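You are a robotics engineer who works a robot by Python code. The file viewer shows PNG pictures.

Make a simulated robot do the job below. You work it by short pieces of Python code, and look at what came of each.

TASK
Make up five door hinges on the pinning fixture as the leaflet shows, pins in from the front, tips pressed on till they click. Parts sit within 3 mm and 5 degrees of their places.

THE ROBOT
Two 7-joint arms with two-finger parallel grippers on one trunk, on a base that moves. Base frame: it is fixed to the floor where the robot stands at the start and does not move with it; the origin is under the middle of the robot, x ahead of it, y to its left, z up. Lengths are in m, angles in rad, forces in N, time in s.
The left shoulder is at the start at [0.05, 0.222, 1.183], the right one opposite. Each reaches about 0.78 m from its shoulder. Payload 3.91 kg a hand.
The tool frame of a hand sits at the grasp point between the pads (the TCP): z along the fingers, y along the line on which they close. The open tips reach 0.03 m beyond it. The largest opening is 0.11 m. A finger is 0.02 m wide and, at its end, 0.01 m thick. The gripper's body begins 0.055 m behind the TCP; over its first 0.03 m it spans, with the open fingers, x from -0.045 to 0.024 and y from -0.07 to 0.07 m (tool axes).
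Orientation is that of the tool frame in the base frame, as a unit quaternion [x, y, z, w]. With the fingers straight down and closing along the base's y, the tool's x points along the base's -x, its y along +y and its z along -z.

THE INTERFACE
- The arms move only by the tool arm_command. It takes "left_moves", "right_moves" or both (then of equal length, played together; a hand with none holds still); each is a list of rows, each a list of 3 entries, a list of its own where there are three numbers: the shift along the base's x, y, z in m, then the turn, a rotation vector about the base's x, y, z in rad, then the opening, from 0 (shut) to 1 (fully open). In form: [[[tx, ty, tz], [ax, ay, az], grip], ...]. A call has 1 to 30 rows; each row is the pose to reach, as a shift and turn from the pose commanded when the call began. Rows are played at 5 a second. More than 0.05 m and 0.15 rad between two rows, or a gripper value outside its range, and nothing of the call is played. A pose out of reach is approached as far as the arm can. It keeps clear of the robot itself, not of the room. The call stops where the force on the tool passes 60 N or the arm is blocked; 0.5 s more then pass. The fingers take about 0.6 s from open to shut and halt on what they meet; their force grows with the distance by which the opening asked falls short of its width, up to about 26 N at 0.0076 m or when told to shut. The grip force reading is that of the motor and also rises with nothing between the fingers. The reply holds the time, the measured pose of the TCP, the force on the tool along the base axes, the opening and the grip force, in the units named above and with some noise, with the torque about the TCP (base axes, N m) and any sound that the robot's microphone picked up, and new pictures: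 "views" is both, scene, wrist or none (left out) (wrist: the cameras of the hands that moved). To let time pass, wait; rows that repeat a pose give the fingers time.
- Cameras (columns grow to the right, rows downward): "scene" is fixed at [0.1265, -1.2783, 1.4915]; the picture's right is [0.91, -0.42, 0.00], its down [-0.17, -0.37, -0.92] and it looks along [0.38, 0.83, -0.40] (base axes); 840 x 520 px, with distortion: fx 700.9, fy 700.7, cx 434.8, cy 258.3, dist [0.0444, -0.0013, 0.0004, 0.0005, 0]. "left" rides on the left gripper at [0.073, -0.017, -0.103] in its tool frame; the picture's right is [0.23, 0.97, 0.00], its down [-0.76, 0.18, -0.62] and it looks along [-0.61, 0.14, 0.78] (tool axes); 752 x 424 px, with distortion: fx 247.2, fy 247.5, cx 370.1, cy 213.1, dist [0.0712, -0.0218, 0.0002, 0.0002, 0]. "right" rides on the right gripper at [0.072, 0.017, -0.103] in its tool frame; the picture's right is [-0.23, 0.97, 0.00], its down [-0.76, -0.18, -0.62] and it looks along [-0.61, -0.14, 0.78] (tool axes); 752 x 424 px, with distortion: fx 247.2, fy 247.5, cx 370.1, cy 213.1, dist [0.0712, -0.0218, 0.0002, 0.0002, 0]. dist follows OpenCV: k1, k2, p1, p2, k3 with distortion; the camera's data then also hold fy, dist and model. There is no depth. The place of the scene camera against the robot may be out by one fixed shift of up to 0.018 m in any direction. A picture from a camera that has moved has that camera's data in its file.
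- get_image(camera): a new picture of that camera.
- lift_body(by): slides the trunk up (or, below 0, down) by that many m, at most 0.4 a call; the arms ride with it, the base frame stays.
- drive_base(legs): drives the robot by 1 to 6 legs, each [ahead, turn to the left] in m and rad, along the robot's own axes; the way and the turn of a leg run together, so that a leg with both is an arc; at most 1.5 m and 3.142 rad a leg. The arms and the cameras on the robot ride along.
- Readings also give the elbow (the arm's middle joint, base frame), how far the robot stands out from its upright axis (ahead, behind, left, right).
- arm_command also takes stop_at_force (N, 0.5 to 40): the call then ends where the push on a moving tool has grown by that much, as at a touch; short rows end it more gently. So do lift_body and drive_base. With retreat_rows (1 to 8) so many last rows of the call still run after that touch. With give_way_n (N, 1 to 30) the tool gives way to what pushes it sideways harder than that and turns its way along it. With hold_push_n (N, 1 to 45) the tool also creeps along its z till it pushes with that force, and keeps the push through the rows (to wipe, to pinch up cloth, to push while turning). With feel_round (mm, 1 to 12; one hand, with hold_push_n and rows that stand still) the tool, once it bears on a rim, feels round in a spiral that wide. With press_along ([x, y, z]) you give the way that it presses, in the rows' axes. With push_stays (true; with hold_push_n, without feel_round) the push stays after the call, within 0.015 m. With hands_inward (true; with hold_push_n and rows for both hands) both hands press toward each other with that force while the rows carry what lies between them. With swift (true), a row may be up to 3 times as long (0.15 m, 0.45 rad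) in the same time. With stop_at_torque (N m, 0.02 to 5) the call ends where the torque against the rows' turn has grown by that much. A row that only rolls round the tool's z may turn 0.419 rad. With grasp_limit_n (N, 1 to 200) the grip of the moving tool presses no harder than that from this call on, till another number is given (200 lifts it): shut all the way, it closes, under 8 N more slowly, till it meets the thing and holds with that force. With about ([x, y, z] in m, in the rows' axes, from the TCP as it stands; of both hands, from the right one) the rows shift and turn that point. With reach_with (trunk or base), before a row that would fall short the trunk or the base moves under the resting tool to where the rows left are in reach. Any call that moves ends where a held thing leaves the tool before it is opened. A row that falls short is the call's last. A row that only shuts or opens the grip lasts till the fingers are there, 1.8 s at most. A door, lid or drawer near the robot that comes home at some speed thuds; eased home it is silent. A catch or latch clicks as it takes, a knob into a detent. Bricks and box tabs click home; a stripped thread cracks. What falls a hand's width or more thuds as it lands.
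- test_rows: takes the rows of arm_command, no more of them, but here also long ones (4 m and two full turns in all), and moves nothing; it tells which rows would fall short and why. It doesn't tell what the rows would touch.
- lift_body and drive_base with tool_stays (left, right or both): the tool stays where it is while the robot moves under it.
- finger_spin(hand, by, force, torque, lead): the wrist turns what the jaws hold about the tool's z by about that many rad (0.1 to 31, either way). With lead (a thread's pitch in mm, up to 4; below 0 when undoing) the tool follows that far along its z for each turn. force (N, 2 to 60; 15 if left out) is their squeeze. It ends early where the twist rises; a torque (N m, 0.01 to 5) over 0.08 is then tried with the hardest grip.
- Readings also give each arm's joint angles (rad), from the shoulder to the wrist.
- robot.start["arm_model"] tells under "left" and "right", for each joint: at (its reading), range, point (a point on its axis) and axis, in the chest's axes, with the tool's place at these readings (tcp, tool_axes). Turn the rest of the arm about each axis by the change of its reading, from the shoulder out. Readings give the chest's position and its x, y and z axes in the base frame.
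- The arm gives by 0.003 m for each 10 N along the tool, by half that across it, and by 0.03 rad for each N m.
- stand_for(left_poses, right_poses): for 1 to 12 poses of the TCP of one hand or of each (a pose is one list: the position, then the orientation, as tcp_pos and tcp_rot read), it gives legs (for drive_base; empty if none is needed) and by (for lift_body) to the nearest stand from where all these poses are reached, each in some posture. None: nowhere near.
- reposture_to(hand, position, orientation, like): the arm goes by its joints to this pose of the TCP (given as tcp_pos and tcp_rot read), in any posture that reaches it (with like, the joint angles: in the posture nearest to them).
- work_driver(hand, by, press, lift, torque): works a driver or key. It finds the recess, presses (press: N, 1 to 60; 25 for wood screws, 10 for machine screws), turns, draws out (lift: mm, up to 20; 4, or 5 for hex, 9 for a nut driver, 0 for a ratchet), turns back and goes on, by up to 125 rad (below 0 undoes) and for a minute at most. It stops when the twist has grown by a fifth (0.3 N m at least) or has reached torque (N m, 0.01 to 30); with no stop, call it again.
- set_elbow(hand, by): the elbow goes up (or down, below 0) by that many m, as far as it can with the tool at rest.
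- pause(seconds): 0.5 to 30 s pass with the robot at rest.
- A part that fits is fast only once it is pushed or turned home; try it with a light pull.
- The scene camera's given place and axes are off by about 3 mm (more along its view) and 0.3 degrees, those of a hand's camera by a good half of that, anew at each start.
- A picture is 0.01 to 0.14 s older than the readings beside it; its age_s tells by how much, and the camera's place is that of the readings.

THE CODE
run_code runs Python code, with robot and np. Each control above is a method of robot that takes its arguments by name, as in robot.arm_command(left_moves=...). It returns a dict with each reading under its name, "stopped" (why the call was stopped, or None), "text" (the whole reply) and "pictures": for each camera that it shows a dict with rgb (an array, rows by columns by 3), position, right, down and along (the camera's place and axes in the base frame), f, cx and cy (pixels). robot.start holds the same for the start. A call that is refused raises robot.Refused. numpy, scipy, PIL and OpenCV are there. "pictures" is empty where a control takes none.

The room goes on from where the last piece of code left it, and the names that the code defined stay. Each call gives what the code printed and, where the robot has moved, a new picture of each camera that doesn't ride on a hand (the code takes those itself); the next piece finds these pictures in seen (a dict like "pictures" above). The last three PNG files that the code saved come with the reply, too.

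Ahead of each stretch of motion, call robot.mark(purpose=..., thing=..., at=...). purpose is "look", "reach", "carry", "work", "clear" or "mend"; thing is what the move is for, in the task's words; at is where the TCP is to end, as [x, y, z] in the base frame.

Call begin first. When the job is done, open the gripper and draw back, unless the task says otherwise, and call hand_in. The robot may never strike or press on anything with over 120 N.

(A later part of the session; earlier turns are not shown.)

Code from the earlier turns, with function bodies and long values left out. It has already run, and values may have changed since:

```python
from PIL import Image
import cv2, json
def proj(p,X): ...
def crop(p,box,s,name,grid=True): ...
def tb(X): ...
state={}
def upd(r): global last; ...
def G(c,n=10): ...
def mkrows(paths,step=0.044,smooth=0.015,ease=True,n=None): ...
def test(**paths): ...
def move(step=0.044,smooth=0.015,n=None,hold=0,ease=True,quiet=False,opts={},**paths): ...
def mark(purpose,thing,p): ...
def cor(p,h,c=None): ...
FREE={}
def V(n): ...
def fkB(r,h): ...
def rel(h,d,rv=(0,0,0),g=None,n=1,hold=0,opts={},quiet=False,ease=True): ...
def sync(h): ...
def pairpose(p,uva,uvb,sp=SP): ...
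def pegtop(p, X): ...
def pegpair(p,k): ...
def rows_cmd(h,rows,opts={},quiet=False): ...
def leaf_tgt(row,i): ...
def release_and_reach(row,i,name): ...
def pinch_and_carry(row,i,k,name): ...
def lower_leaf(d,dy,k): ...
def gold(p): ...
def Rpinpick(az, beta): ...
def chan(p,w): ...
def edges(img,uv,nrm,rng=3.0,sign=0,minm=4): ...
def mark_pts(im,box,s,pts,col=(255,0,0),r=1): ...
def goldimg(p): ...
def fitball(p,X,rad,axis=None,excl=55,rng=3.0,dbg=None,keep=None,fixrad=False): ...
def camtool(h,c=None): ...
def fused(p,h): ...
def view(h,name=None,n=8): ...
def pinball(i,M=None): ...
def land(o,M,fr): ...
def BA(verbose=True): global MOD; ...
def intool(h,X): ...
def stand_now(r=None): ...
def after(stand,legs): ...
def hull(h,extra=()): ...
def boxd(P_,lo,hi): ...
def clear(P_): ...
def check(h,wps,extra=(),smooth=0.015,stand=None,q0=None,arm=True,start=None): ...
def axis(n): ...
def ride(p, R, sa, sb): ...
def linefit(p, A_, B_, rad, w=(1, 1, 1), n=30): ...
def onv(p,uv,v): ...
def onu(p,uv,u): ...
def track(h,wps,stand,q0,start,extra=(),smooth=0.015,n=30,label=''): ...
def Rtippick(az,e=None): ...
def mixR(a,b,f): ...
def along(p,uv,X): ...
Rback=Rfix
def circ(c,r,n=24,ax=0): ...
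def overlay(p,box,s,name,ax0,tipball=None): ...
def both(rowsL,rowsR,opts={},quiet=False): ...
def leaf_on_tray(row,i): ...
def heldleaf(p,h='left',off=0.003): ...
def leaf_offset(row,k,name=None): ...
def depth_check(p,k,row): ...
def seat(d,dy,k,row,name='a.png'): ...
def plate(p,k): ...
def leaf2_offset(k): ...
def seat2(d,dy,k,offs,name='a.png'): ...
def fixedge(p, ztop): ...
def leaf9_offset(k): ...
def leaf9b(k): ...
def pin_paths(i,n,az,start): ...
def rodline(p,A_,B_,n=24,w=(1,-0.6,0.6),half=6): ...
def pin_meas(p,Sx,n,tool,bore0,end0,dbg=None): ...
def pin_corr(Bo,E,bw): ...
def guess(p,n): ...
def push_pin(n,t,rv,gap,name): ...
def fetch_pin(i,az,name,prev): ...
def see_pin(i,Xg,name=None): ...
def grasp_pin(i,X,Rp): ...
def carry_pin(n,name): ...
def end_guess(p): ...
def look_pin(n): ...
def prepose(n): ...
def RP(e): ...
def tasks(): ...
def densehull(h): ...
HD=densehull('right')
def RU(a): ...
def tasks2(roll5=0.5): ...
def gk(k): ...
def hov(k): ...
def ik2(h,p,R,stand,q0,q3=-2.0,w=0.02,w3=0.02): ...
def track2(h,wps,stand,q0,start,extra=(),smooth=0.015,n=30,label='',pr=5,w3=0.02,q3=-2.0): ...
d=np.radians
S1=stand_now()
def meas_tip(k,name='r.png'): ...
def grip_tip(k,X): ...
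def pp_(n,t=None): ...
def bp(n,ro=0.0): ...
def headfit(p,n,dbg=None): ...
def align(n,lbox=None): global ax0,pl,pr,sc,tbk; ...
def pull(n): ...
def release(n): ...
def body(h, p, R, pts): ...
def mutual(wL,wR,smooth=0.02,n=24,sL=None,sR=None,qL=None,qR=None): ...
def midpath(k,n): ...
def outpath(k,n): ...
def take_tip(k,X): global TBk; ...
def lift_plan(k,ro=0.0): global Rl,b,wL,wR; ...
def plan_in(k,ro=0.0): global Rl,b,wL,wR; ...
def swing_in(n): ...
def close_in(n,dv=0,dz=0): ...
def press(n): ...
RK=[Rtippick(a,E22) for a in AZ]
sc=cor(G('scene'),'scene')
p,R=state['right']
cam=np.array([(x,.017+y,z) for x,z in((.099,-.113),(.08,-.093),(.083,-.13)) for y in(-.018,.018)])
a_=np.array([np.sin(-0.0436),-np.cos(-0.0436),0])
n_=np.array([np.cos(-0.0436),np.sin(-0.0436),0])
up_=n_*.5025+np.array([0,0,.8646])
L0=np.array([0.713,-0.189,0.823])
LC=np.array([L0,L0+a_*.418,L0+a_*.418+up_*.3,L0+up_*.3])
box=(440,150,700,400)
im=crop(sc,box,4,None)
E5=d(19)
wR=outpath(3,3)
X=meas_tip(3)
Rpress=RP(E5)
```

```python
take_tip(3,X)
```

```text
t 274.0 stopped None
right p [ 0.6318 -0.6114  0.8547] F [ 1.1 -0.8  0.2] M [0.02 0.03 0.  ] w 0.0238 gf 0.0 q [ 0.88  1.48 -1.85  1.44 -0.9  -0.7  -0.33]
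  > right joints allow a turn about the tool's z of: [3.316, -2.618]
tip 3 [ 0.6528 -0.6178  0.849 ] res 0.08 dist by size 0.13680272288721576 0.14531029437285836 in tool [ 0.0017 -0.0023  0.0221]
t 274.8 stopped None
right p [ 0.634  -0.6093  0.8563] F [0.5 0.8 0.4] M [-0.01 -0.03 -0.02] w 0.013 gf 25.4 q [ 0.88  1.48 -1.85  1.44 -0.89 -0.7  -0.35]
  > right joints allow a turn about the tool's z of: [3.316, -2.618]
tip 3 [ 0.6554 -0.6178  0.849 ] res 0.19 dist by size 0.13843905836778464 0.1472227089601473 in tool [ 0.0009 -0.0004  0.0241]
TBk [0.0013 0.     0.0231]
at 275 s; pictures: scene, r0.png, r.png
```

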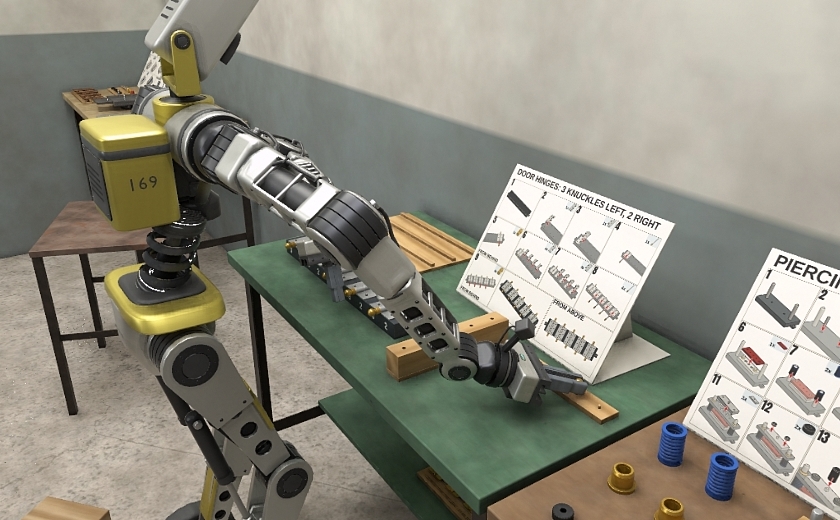

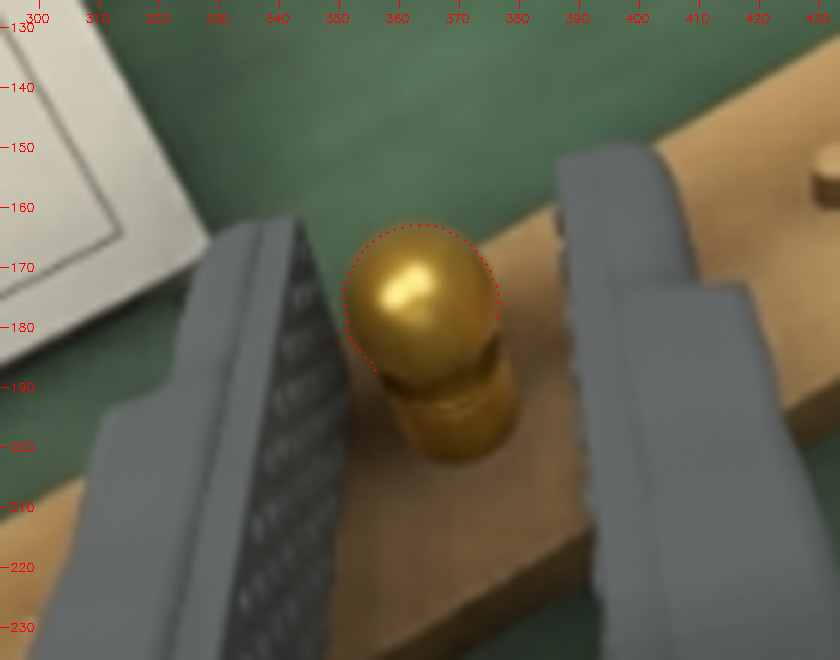

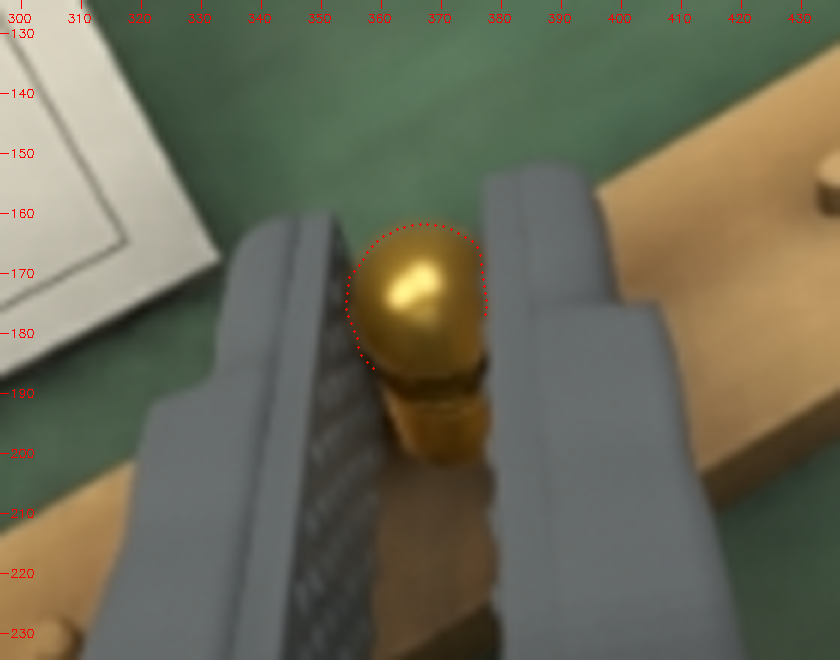

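```python
mark('carry','tip for hinge 5',state['right'][0]+[0,0,0.032])
rel('right',[0,0,0.032],n=3,opts=dict(stop_at_force=12)); sync('right'); sync('left')
p5=pp_(4)+[-0.001,0.0005,0]
Rm=Rtippick(d(-32),d(55))
wR=[(np.array([0.615,-0.53,0.945]),Rtippick(d(-30),d(22)),0),(np.array([0.622,-0.42,0.98]),Rm,0),(np.array([0.63,-0.32,0.985]),mixR(Rm,Rpress,0.7),0),(p5+[0.002,-0.004,0.068],Rpress,0),(p5+[0,0,0.022],Rpress,0)]
for ro in (0.55,0.7):
    b,Rl=bp(4,ro); l0=state['left'][0]
    wL=[((l0+b)/2+[-0.008,0,0.002],mixR(state['left'][1],Rl,0.5),0),(b+[-0.0015,0,0],Rl,0)]
    track2('left',wL,S1,last['left_joint angles'],state['left'],smooth=0.02,n=10,label='left',q3=-1.65,pr=9)
    mutual(wL,wR+[(p5,Rpress,0)]); test(left=wL,right=wR)
track2('right',wR,S1,last['right_joint angles'],state['right'],smooth=0.02,n=50,label='in',q3=-1.5,pr=10)
print(clear(p5+HD@Rpress.T))
# left hand against the heads of pins 4 and 5
HL=b+densehull('left')@Rl.T
print([np.linalg.norm(HL-(axis(n)+[-0.065,0,0.001]),axis=1).min().round(3) for n in (3,4)])
pr=view('right'); crop(pr,(300,120,440,230),6,'r.png');
```

```text
t 276.5 stopped None
right p [ 0.6331 -0.6083  0.8869] F [0.5 0.4 0.7] M [-0.01  0.    0.  ] w 0.013 gf 26.0 q [ 0.92  1.57 -1.8   1.54 -0.83 -0.64 -0.45]
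  > right joints allow a turn about the tool's z of: [3.316, -2.443]
     [ 0.46  -0.129  0.877] [ 1.08 -0.   -1.65  1.84 -2.14  1.29  0.26] elb [0.52 0.22 1.05]
     [ 0.458 -0.225  0.876] [ 1.01 -0.2  -1.65  1.59 -2.24  1.08  0.22] elb [0.5  0.16 1.03]
left len 0.1 {'fixture': 0.014, 'table': 0.023} err 0.0 jump 0.04 min|q6| 1.08
mutual [0.22 0.23 0.21 0.18 0.16 0.15 0.15 0.14 0.14 0.13 0.14 0.14 0.13 0.13 0.13 0.12 0.12 0.12 0.11 0.11 0.1  0.1  0.09 0.09]
17 rows: every row is in reach
     [ 0.46  -0.129  0.877] [ 1.08 -0.   -1.65  1.84 -2.14  1.29  0.26] elb [0.52 0.22 1.05]
     [ 0.458 -0.223  0.874] [ 0.95 -0.11 -1.65  1.65 -2.33  0.94  0.22] elb [0.49 0.19 1.02]
left len 0.12 {'fixture': 0.014, 'table': 0.023} err 0.0 jump 0.05 min|q6| 0.94
mutual [0.22 0.23 0.21 0.18 0.16 0.15 0.15 0.15 0.14 0.14 0.14 0.15 0.14 0.14 0.14 0.13 0.13 0.13 0.12 0.12 0.1  0.1  0.1  0.09]
17 rows: every row is in reach
     [ 0.634 -0.608  0.887] [ 0.82  1.56 -1.7   1.53 -0.84 -0.64 -0.44] elb [ 0.29 -0.51  1.17]
     [ 0.617 -0.505  0.953] [ 0.81  1.74 -1.44  2.09 -0.04 -0.83 -1.21] elb [ 0.25 -0.51  1.21]
     [ 0.622 -0.424  0.978] [ 1.23  1.61 -1.45  2.17  0.83 -1.17 -1.8 ] elb [ 0.28 -0.51  1.19]
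     [ 0.626 -0.366  0.983] [ 1.43  1.4  -1.49  2.02  1.27 -1.44 -2.12] elb [ 0.35 -0.5   1.18]
     [ 0.632 -0.3    0.977] [ 1.46  1.11 -1.5   1.78  1.57 -1.66 -2.31] elb [ 0.42 -0.46  1.17]
     [ 0.638 -0.234  0.905] [ 1.3   0.84 -1.52  1.55  1.62 -1.66 -2.4 ] elb [ 0.48 -0.41  1.13]
in len 0.68 {'leaflet': 0.026, 'fixture': 0.026, 'table': 0.044} err 0.0 jump 0.11 min|q6| 0.64
{'leaflet': np.float64(0.01503250602777549), 'block': np.float64(0.09133956133745326), 'fixture': np.float64(0.02149190269831114), 'table': np.float64(0.029414994415935092), 'pins': 1}
[np.float64(0.036), np.float64(0.009)]
at 276 s; pictures: scene, r.png
```

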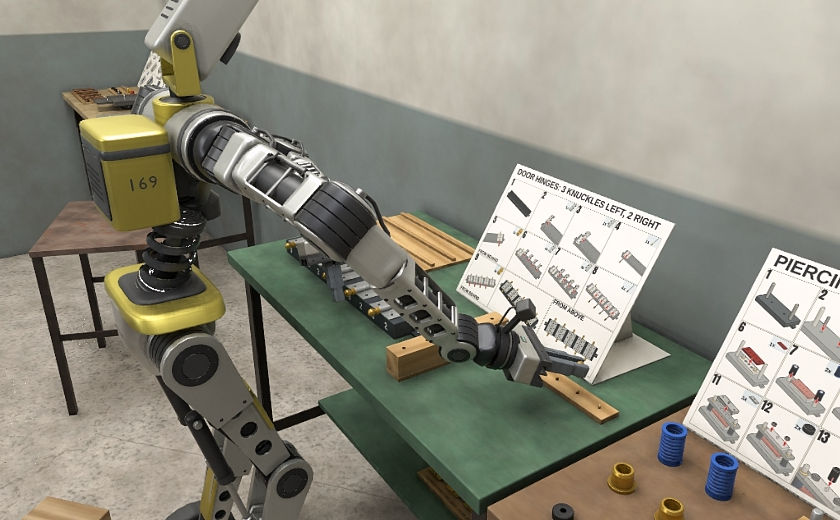

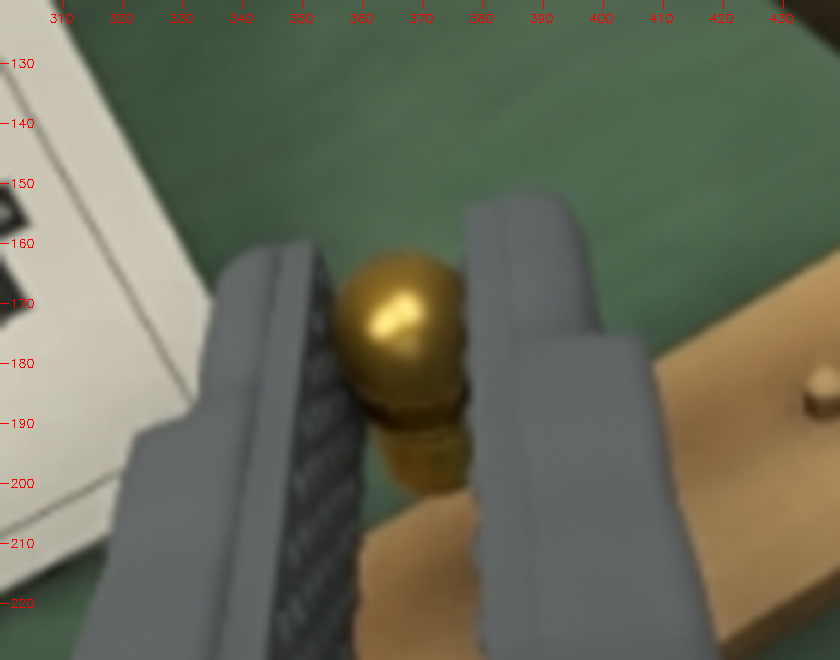

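```python
b,Rl=bp(4,0.55); l0=state['left'][0]
wL=[((l0+b)/2+[-0.008,0,0.002],mixR(state['left'][1],Rl,0.5),0),(b+[-0.0015,0,0],Rl,0)]
mark('carry','tip for hinge 5',p5)
move(left=wL,right=wR,smooth=0.02)
align(4)
p,R=state['right']; print(clear(p+HD@R.T))
box=(400,180,540,320); im=crop(sc,box,6,None); mark_pts(im,box,6,proj(sc,p+cam@R.T),(255,0,0),2); Image.fromarray(im).save('s.png')
```

```text
t 280.2 stopped None
left p [ 0.4582 -0.2252  0.8763] F [ 0.1 -0.6 -0.1] M [0.01 0.02 0.01] w 0.0 gf 20.3 q [ 1.01 -0.2  -1.64  1.6  -2.24  1.09  0.22]
right p [ 0.6375 -0.2359  0.9024] F [ 0.2 -0.6 -0.1] M [-0.01  0.   -0.01] w 0.0129 gf 26.3 q [ 1.17  0.82 -1.33  1.55  1.53 -1.76 -2.39]
  > left joints allow a turn about the tool's z of: [3.665, -1.92]
  > right joints allow a turn about the tool's z of: [5.411, -0.524]
ball-axis [0.0838 0.0004 0.0193] rot err [-0.14  0.21 -0.24] left [ 0.458  -0.2245  0.8761]
{'leaflet': np.float64(0.024541003782915398), 'block': np.float64(0.10421013782863199), 'fixture': np.float64(0.0239883537313071), 'table': np.float64(0.04864071324912944), 'pins': 1}
at 280 s; pictures: scene, r.png, l.png, s.png
```

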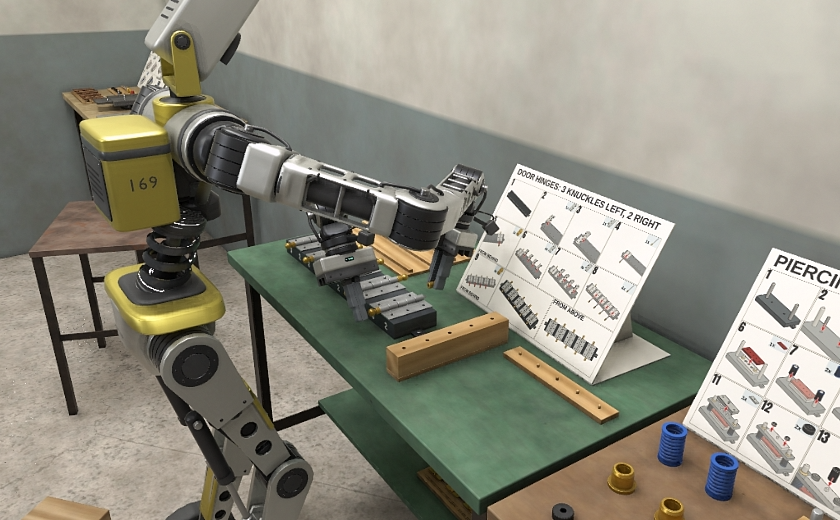

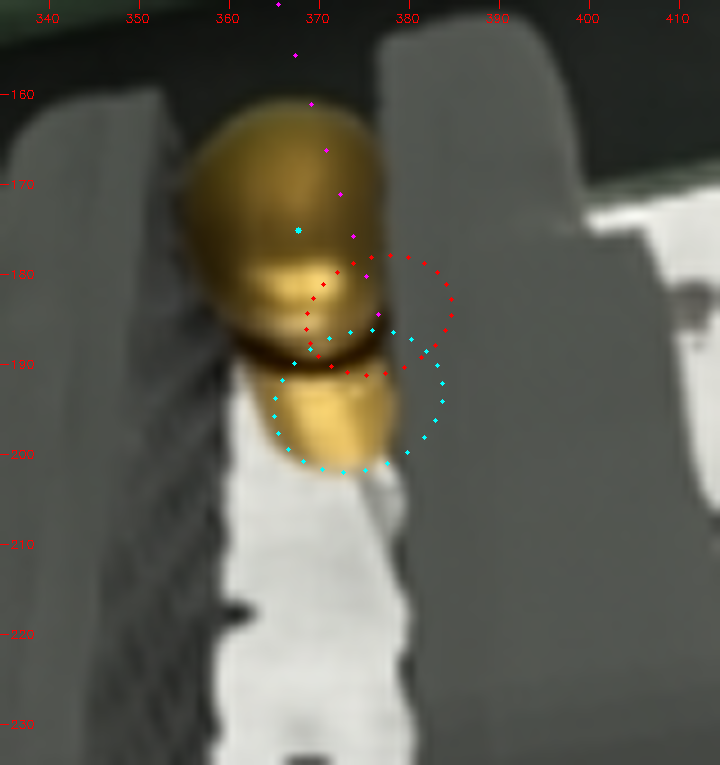

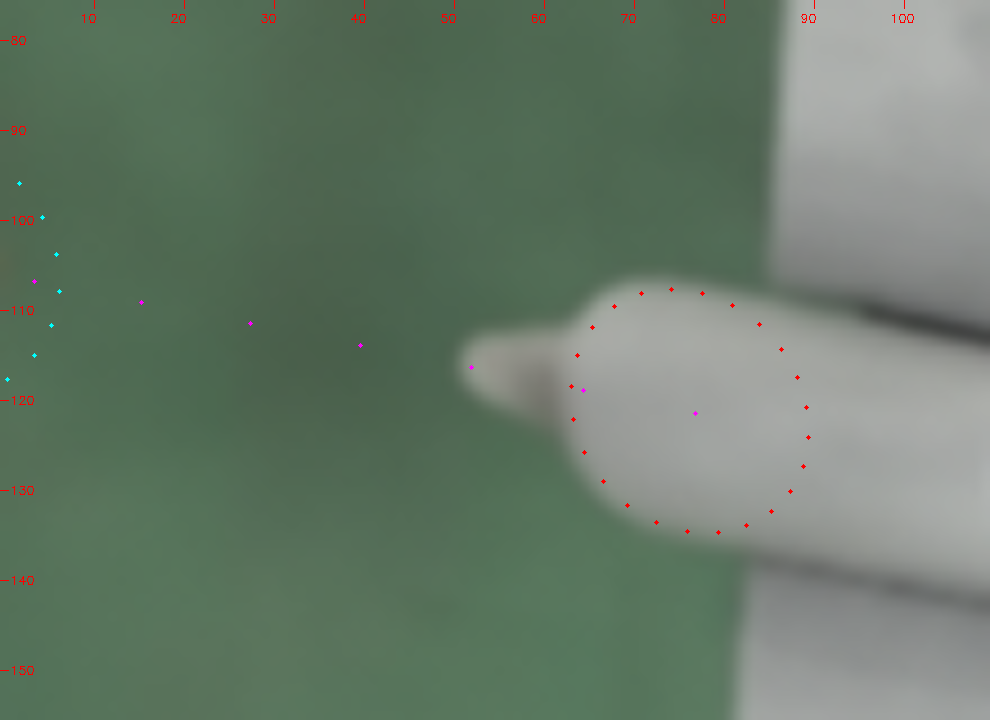

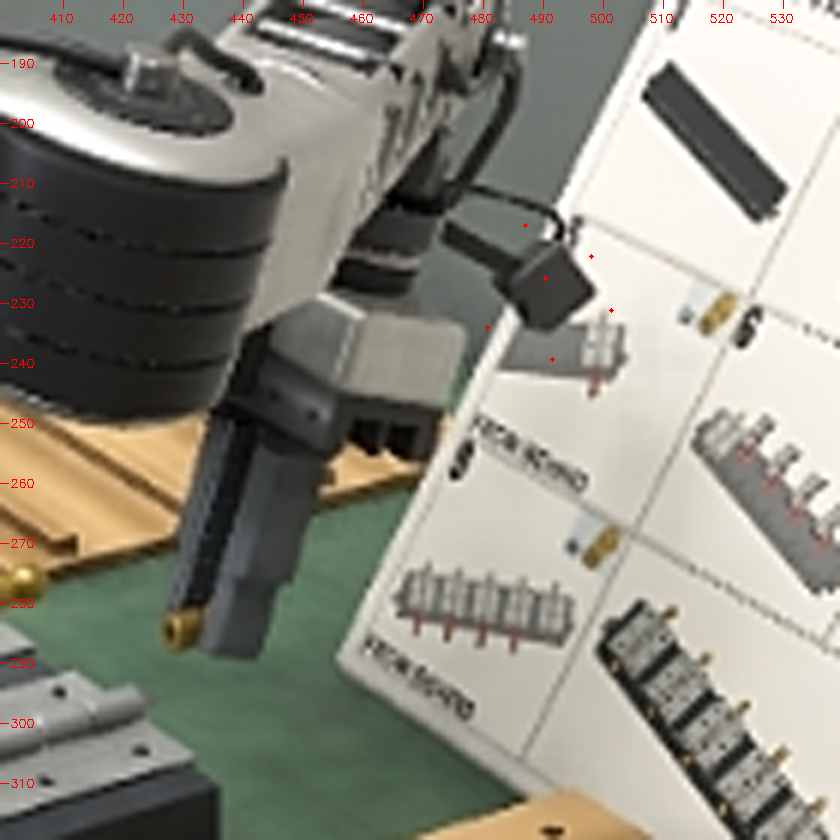

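```python
mark('carry','tip for hinge 5',p5)
rel('right',[0.0003,0.0003,-0.0193],n=3,opts=dict(stop_at_force=3)); align(4)
```

```text
t 281.4 stopped None
right p [ 0.6363 -0.2339  0.8858] F [-0.5  0.1  0.8] M [ 0.01 -0.   -0.02] w 0.0129 gf 25.9 q [ 1.17  0.82 -1.38  1.53  1.52 -1.71 -2.4 ]
  > right joints allow a turn about the tool's z of: [5.411, -0.524]
ball-axis [0.0829 0.0011 0.002 ] rot err [-0.2   0.19 -0.24] left [ 0.4582 -0.2248  0.8761]
at 281 s; pictures: scene, r.png, l.png, s.png
```

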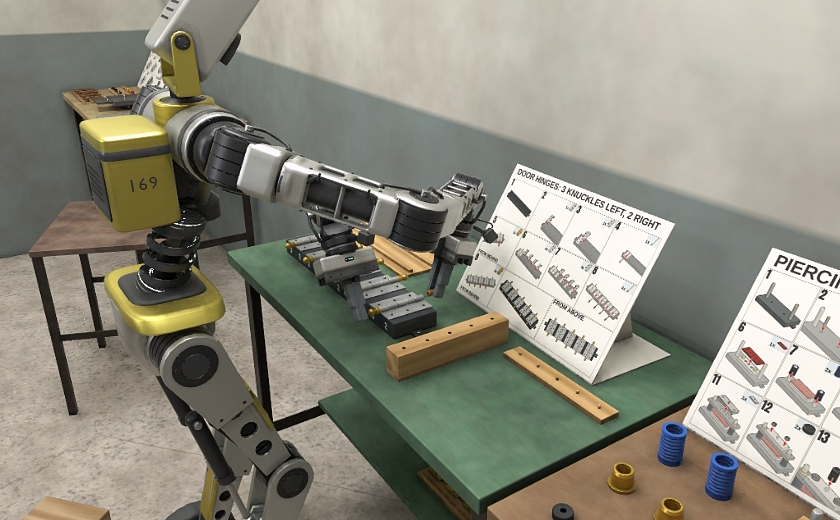

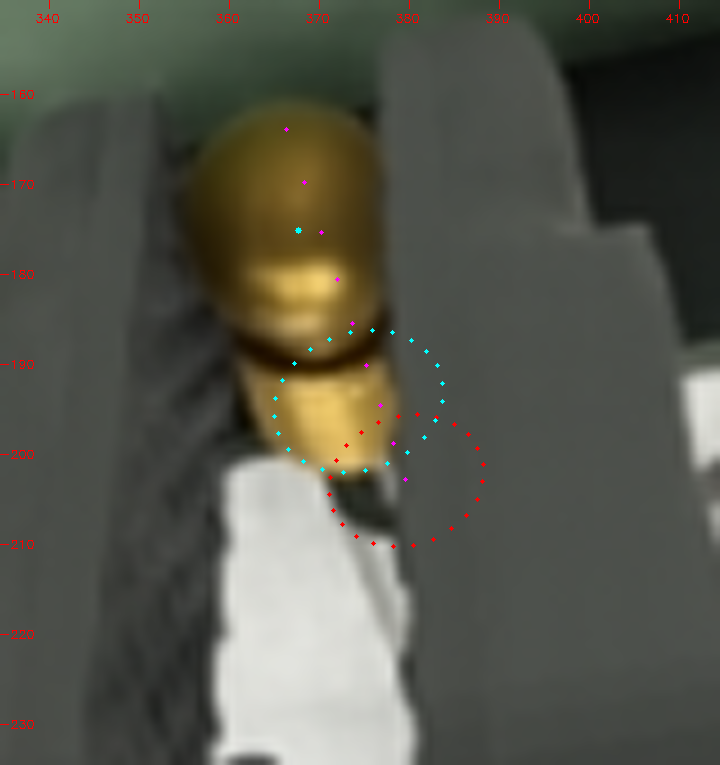

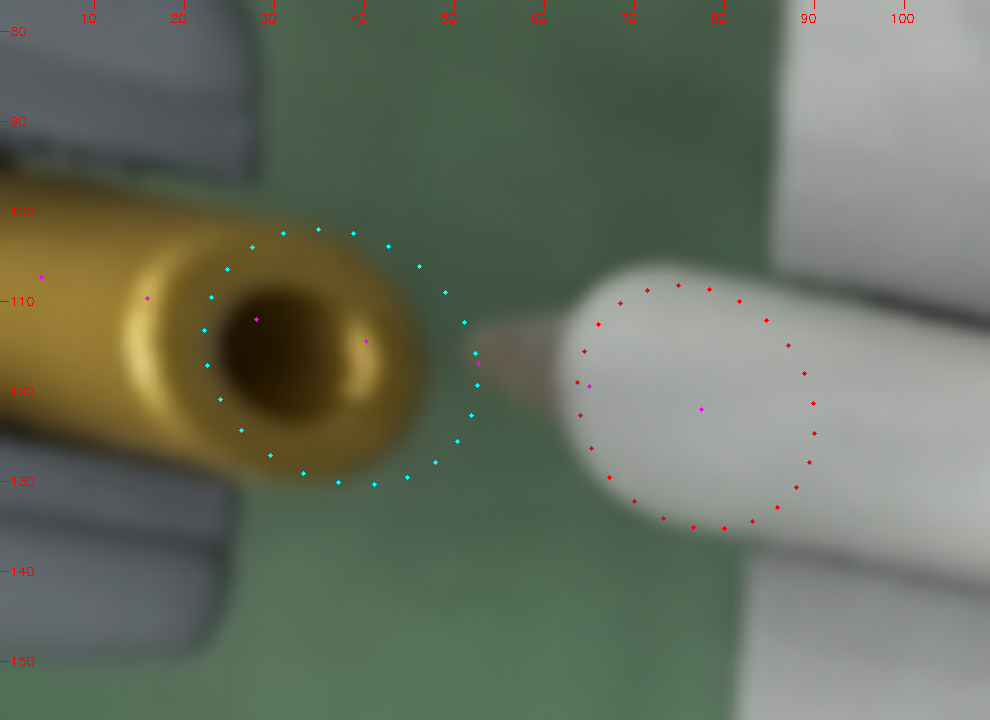

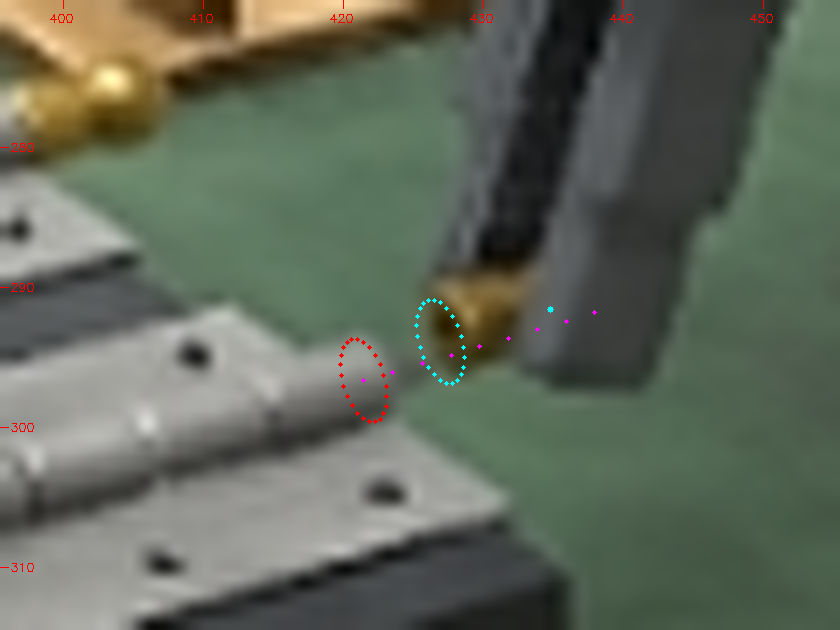

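```python
lu=0.4655-state['left'][0][0]
mark('work','tip for hinge 5',pp_(4)+[-0.016,0,0])
both([[lu*f,0,0] for f in (0.35,0.65,0.87,1)],[[-0.001,-0.0008,-0.0016],[-0.002,-0.0012,-0.0026],[-0.0033,-0.0012,-0.0026],[-0.0045,-0.0012,-0.0026]],opts=dict(stop_at_force=3))
align(4)
```

```text
t 282.5 stopped None
left p [ 0.4646 -0.2244  0.8753] F [-0.4 -0.2 -0.2] M [-0.02  0.02  0.  ] w 0.0 gf 20.0 q [ 1.01 -0.19 -1.63  1.58 -2.22  1.09  0.2 ]
right p [ 0.6311 -0.2371  0.8811] F [ 0.   0.  -0.4] M [ 0.02 -0.02 -0.04] w 0.0129 gf 26.0 q [ 1.16  0.83 -1.38  1.55  1.52 -1.7  -2.4 ]
  > left joints allow a turn about the tool's z of: [3.665, -2.094]
  > right joints allow a turn about the tool's z of: [5.411, -0.524]
ball-axis [ 0.0777 -0.0013 -0.0014] rot err [-0.22  0.12 -0.29] left [ 0.4648 -0.2243  0.8755]
at 283 s; pictures: scene, r.png, l.png, s.png
```

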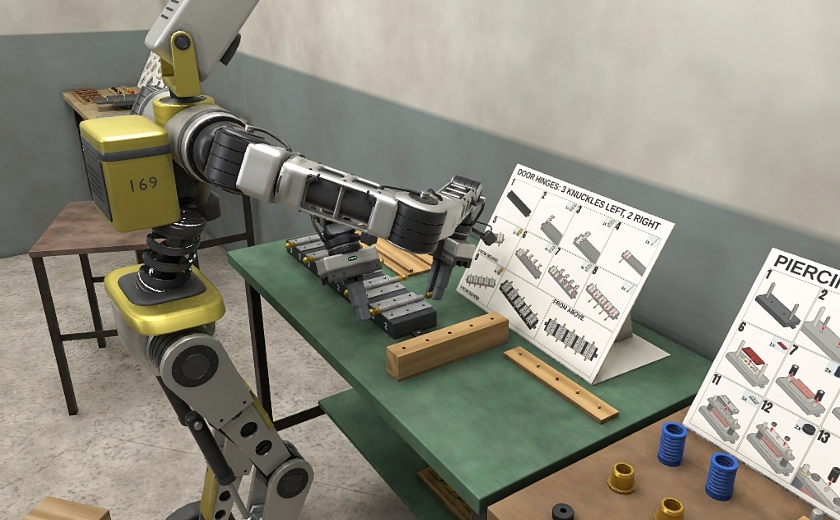

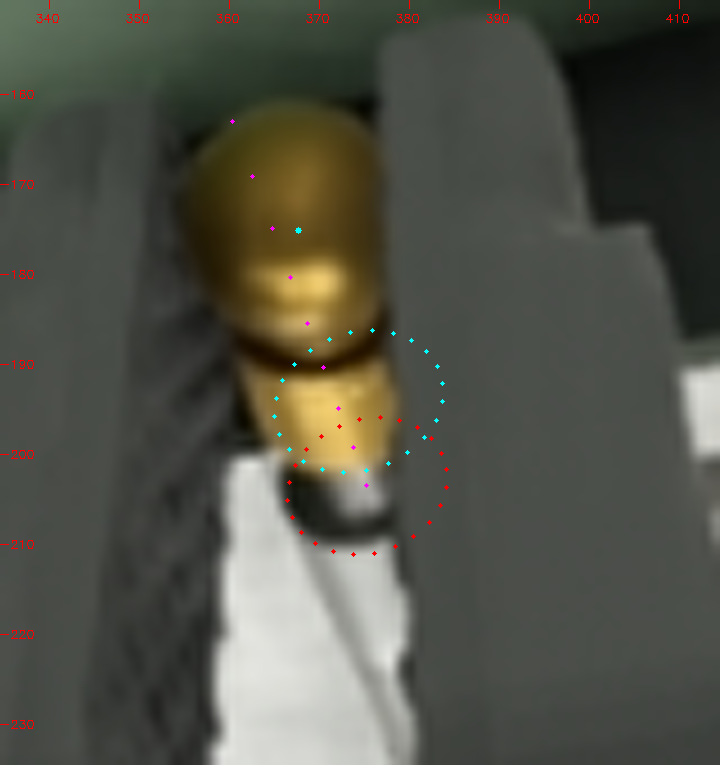

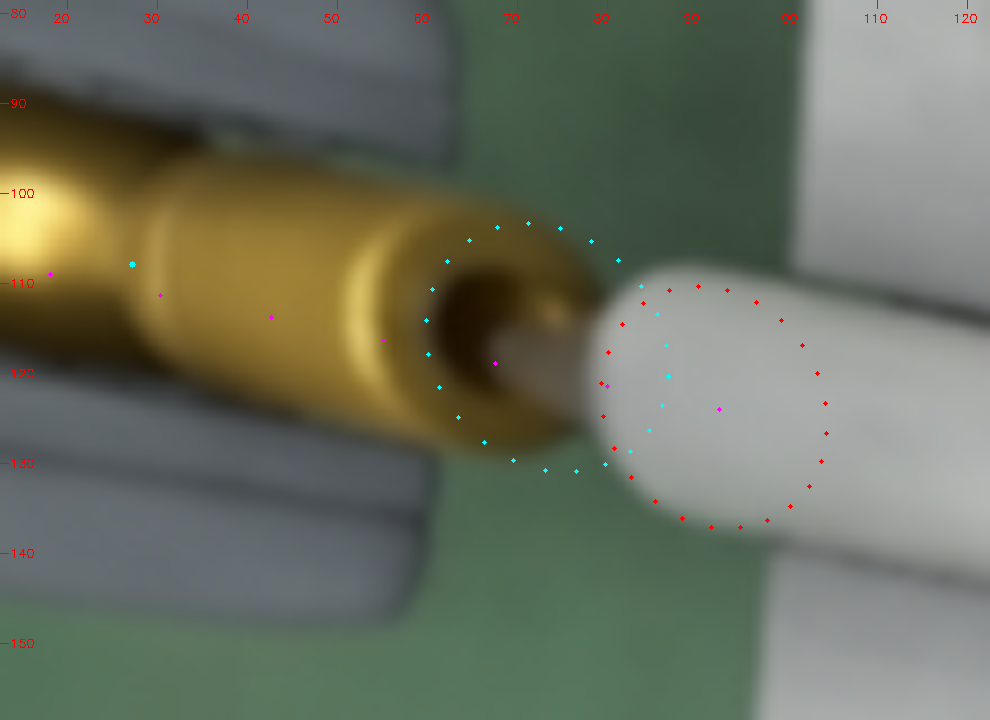

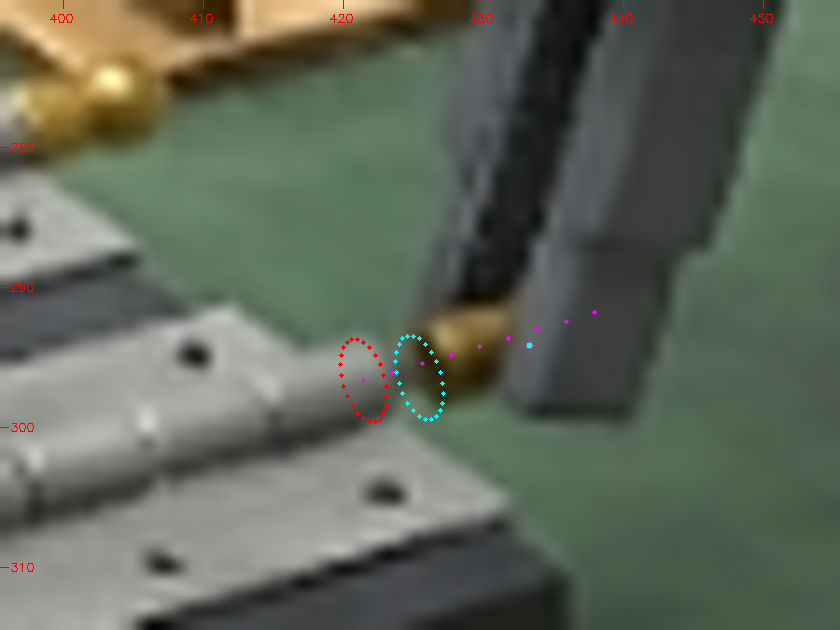

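```python
mark('work','tip for hinge 5',state['right'][0]+[-0.010,0,0])
xs=(0.002,0.004,0.006,0.008,0.0095,0.011,0.0125,0.014)
r=both([[0.001,0,0]]*len(xs),[[-x,0.0007,0.0002] for x in xs],opts=dict(stop_at_force=6))
sync('right'); sync('left')
if 'snap' in r['text']: pull(4)
else: align(4)
```

```text
t 285.0 stopped stopped in row 8 (right hand): the force on the tool changed by as much as was asked; the commanded pose now lies on the row's line, as far along as the tool got
left p [ 0.4633 -0.2241  0.8766] F [-2.1  0.7  0.4] M [ 0.    0.02 -0.03] w 0.0 gf 20.3 q [ 1.01 -0.19 -1.63  1.58 -2.22  1.09  0.2 ]
right p [ 0.6215 -0.2352  0.8818] F [ 1.7 -0.2 -0.5] M [-0.03  0.01  0.06] w 0.0129 gf 26.1 q [ 1.14  0.86 -1.37  1.61  1.52 -1.69 -2.37]
  > left joints allow a turn about the tool's z of: [3.665, -2.094]
  > right joints allow a turn about the tool's z of: [5.411, -0.524]
  > heard: snap
  > stopped in row 8 (right hand): the force on the tool changed by as much as was asked; the commanded pose now lies on the row's line, as far along as the tool got
t 286.0 stopped None
right p [ 0.6226 -0.2352  0.8832] F [-7.2  1.4 -0.4] M [0.02 0.11 0.  ] w 0.0129 gf 26.1 q [ 1.14  0.85 -1.37  1.58  1.52 -1.7  -2.39]
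  > right joints allow a turn about the tool's z of: [5.411, -0.524]
moved [ 0.0012 -0.      0.0006]
at 286 s; pictures: scene, l.png
```

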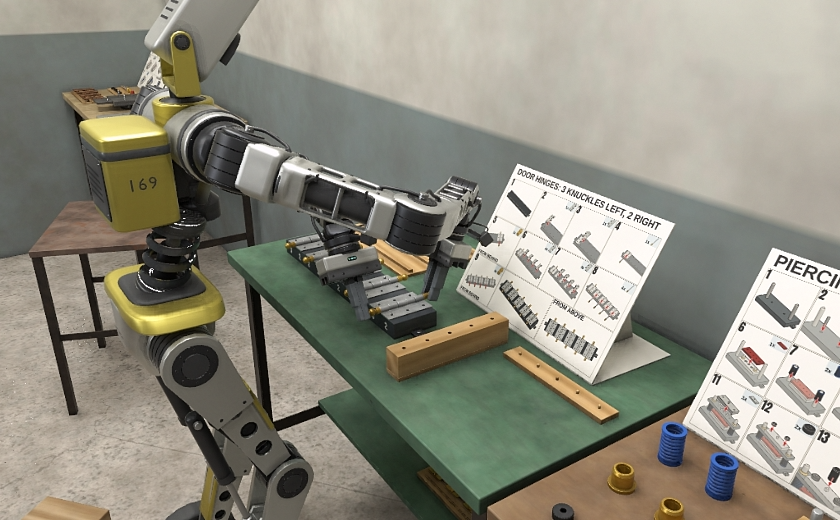

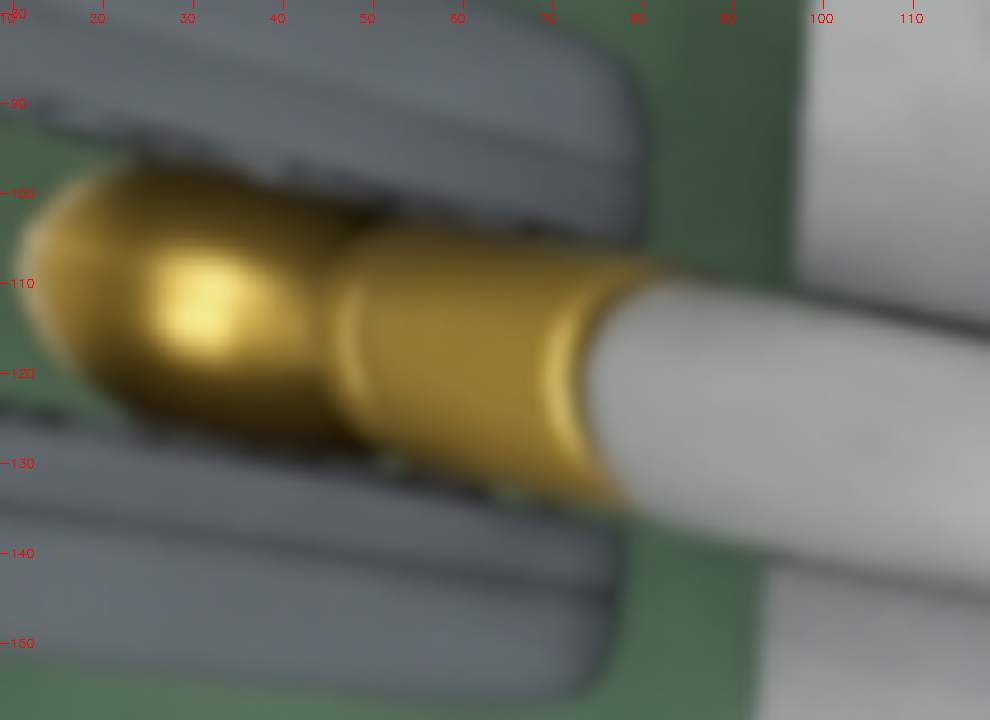

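```python
release(4)
p0=state['right'][0]; l0=state['left'][0]
wR=[(p0+[0.002,0,0.06],Rpress,0.22),(np.array([0.59,-0.36,1.02]),Rtippick(d(-15),d(85)),0.8)]
wL=[(l0+[-0.008,0.02,0.06],state['left'][1],0.0),(np.array([0.47,0.02,1.02]),RU(-0.15)@Rback,0.8)]
track2('right',wR,S1,last['right_joint angles'],state['right'],smooth=0.02,n=20,label='right',q3=-1.5,pr=19)
track2('left',wL,S1,last['left_joint angles'],state['left'],smooth=0.02,n=20,label='left',q3=-1.65,pr=19)
mutual(wL,wR); test(left=wL,right=wR)
m=mkrows({'left':wL,'right':wR},0.04,0.015)
for h in m: print(h,[(tb(np.array(r[0])).round(3).tolist(),round(r[2],2)) for r in m[h][:4]])
```

```text
t 286.8 stopped None
left p [ 0.4588 -0.225   0.8757] F [ 0.5  0.3 -0.7] M [-0.01 -0.02 -0.03] w 0.0 gf 20.8 q [ 1.01 -0.2  -1.64  1.6  -2.23  1.09  0.22]
right p [ 0.6236 -0.2363  0.8829] F [-0.6 -1.   0.4] M [-0.04 -0.    0.03] w 0.0239 gf 0.1 q [ 1.14  0.85 -1.37  1.59  1.52 -1.7  -2.37]
  > left joints allow a turn about the tool's z of: [3.665, -2.094]
  > right joints allow a turn about the tool's z of: [5.411, -0.524]
     [ 0.624 -0.235  0.882] [ 1.17  0.85 -1.42  1.58  1.54 -1.67 -2.38] elb [ 0.47 -0.42  1.11]
     [ 0.59 -0.36  1.02] [ 1.56  1.46 -1.48  2.04  1.54 -1.58 -2.28] elb [ 0.33 -0.5   1.19]
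right len 0.22 {'leaflet': 0.026, 'fixture': 0.007, 'table': 0.029} err 0.0 jump 0.04 min|q6| 1.58
     [ 0.459 -0.224  0.876] [ 1.   -0.2  -1.64  1.58 -2.23  1.08  0.21] elb [0.5  0.16 1.03]
     [0.47 0.02 1.02] [ 1.7   0.37 -1.6   2.26 -1.51  1.37  0.3 ] elb [0.53 0.33 1.22]
left len 0.3 {'fixture': 0.015, 'table': 0.023} err 0.0 jump 0.05 min|q6| 1.08
mutual [0.07 0.08 0.08 0.08 0.08 0.08 0.09 0.09 0.09 0.1  0.1  0.11 0.12 0.13 0.14 0.15 0.16 0.17 0.18 0.19 0.2  0.21 0.22 0.24]
9 rows: every row is in reach
left_moves [([-0.003, 0.007, 0.02], 0.0), ([-0.007, 0.021, 0.053], 0.0), ([-0.005, 0.054, 0.073], 0.12), ([-0.002, 0.091, 0.087], 0.25)]
right_moves [([0.001, -0.0, 0.016], 0.22), ([0.001, -0.001, 0.042], 0.22), ([-0.002, -0.013, 0.067], 0.27), ([-0.008, -0.034, 0.081], 0.38)]
at 287 s; pictures: scene
```

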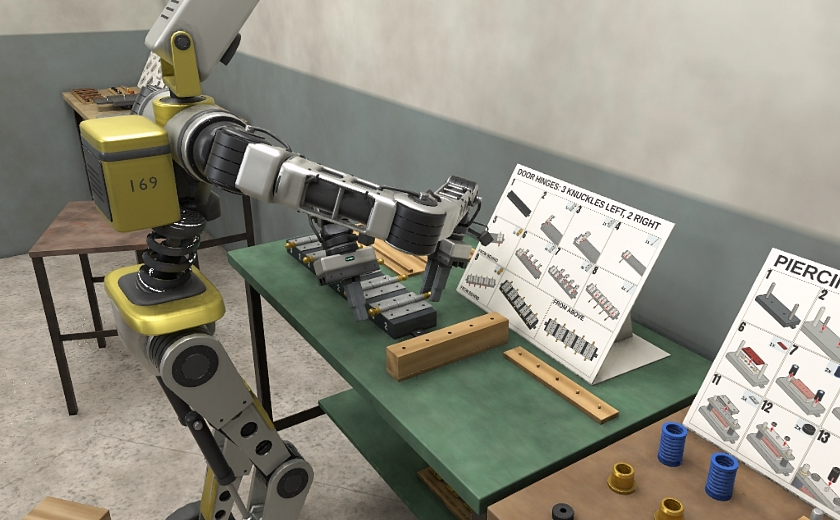

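```python
mark('clear','hinges',wR[-1][0])
move(left=wL,right=wR,step=0.04,smooth=0.015); sync('left'); sync('right')
pl=view('left'); pr=view('right'); sc=cor(G('scene',16),'scene')
Image.fromarray(cv2.resize(pl['rgb'].astype(np.uint8),None,fx=1.6,fy=1.6,interpolation=cv2.INTER_CUBIC)).save('l.png')
Image.fromarray(cv2.resize(pr['rgb'].astype(np.uint8),None,fx=1.6,fy=1.6,interpolation=cv2.INTER_CUBIC)).save('r.png')
crop(sc,(270,210,470,350),6,'s.png',grid=False);
```

```text
t 289.2 stopped None
left p [0.4712 0.0202 1.0214] F [-0.4 -0.1 -0.3] M [ 0.01 -0.06 -0.02] w 0.0878 gf 0.0 q [ 1.37  0.34 -1.31  2.26 -1.64  1.7   0.29]
right p [ 0.5918 -0.36    1.0207] F [ 0.2  0.1 -0.2] M [-0.01 -0.01  0.02] w 0.0878 gf 0.0 q [ 1.25  1.45 -1.14  2.04  1.52 -1.63 -2.27]
  > left joints allow a turn about the tool's z of: [3.142, -2.618]
  > right joints allow a turn about the tool's z of: [5.236, -0.698]
at 289 s; pictures: scene, l.png, r.png, s.png
```

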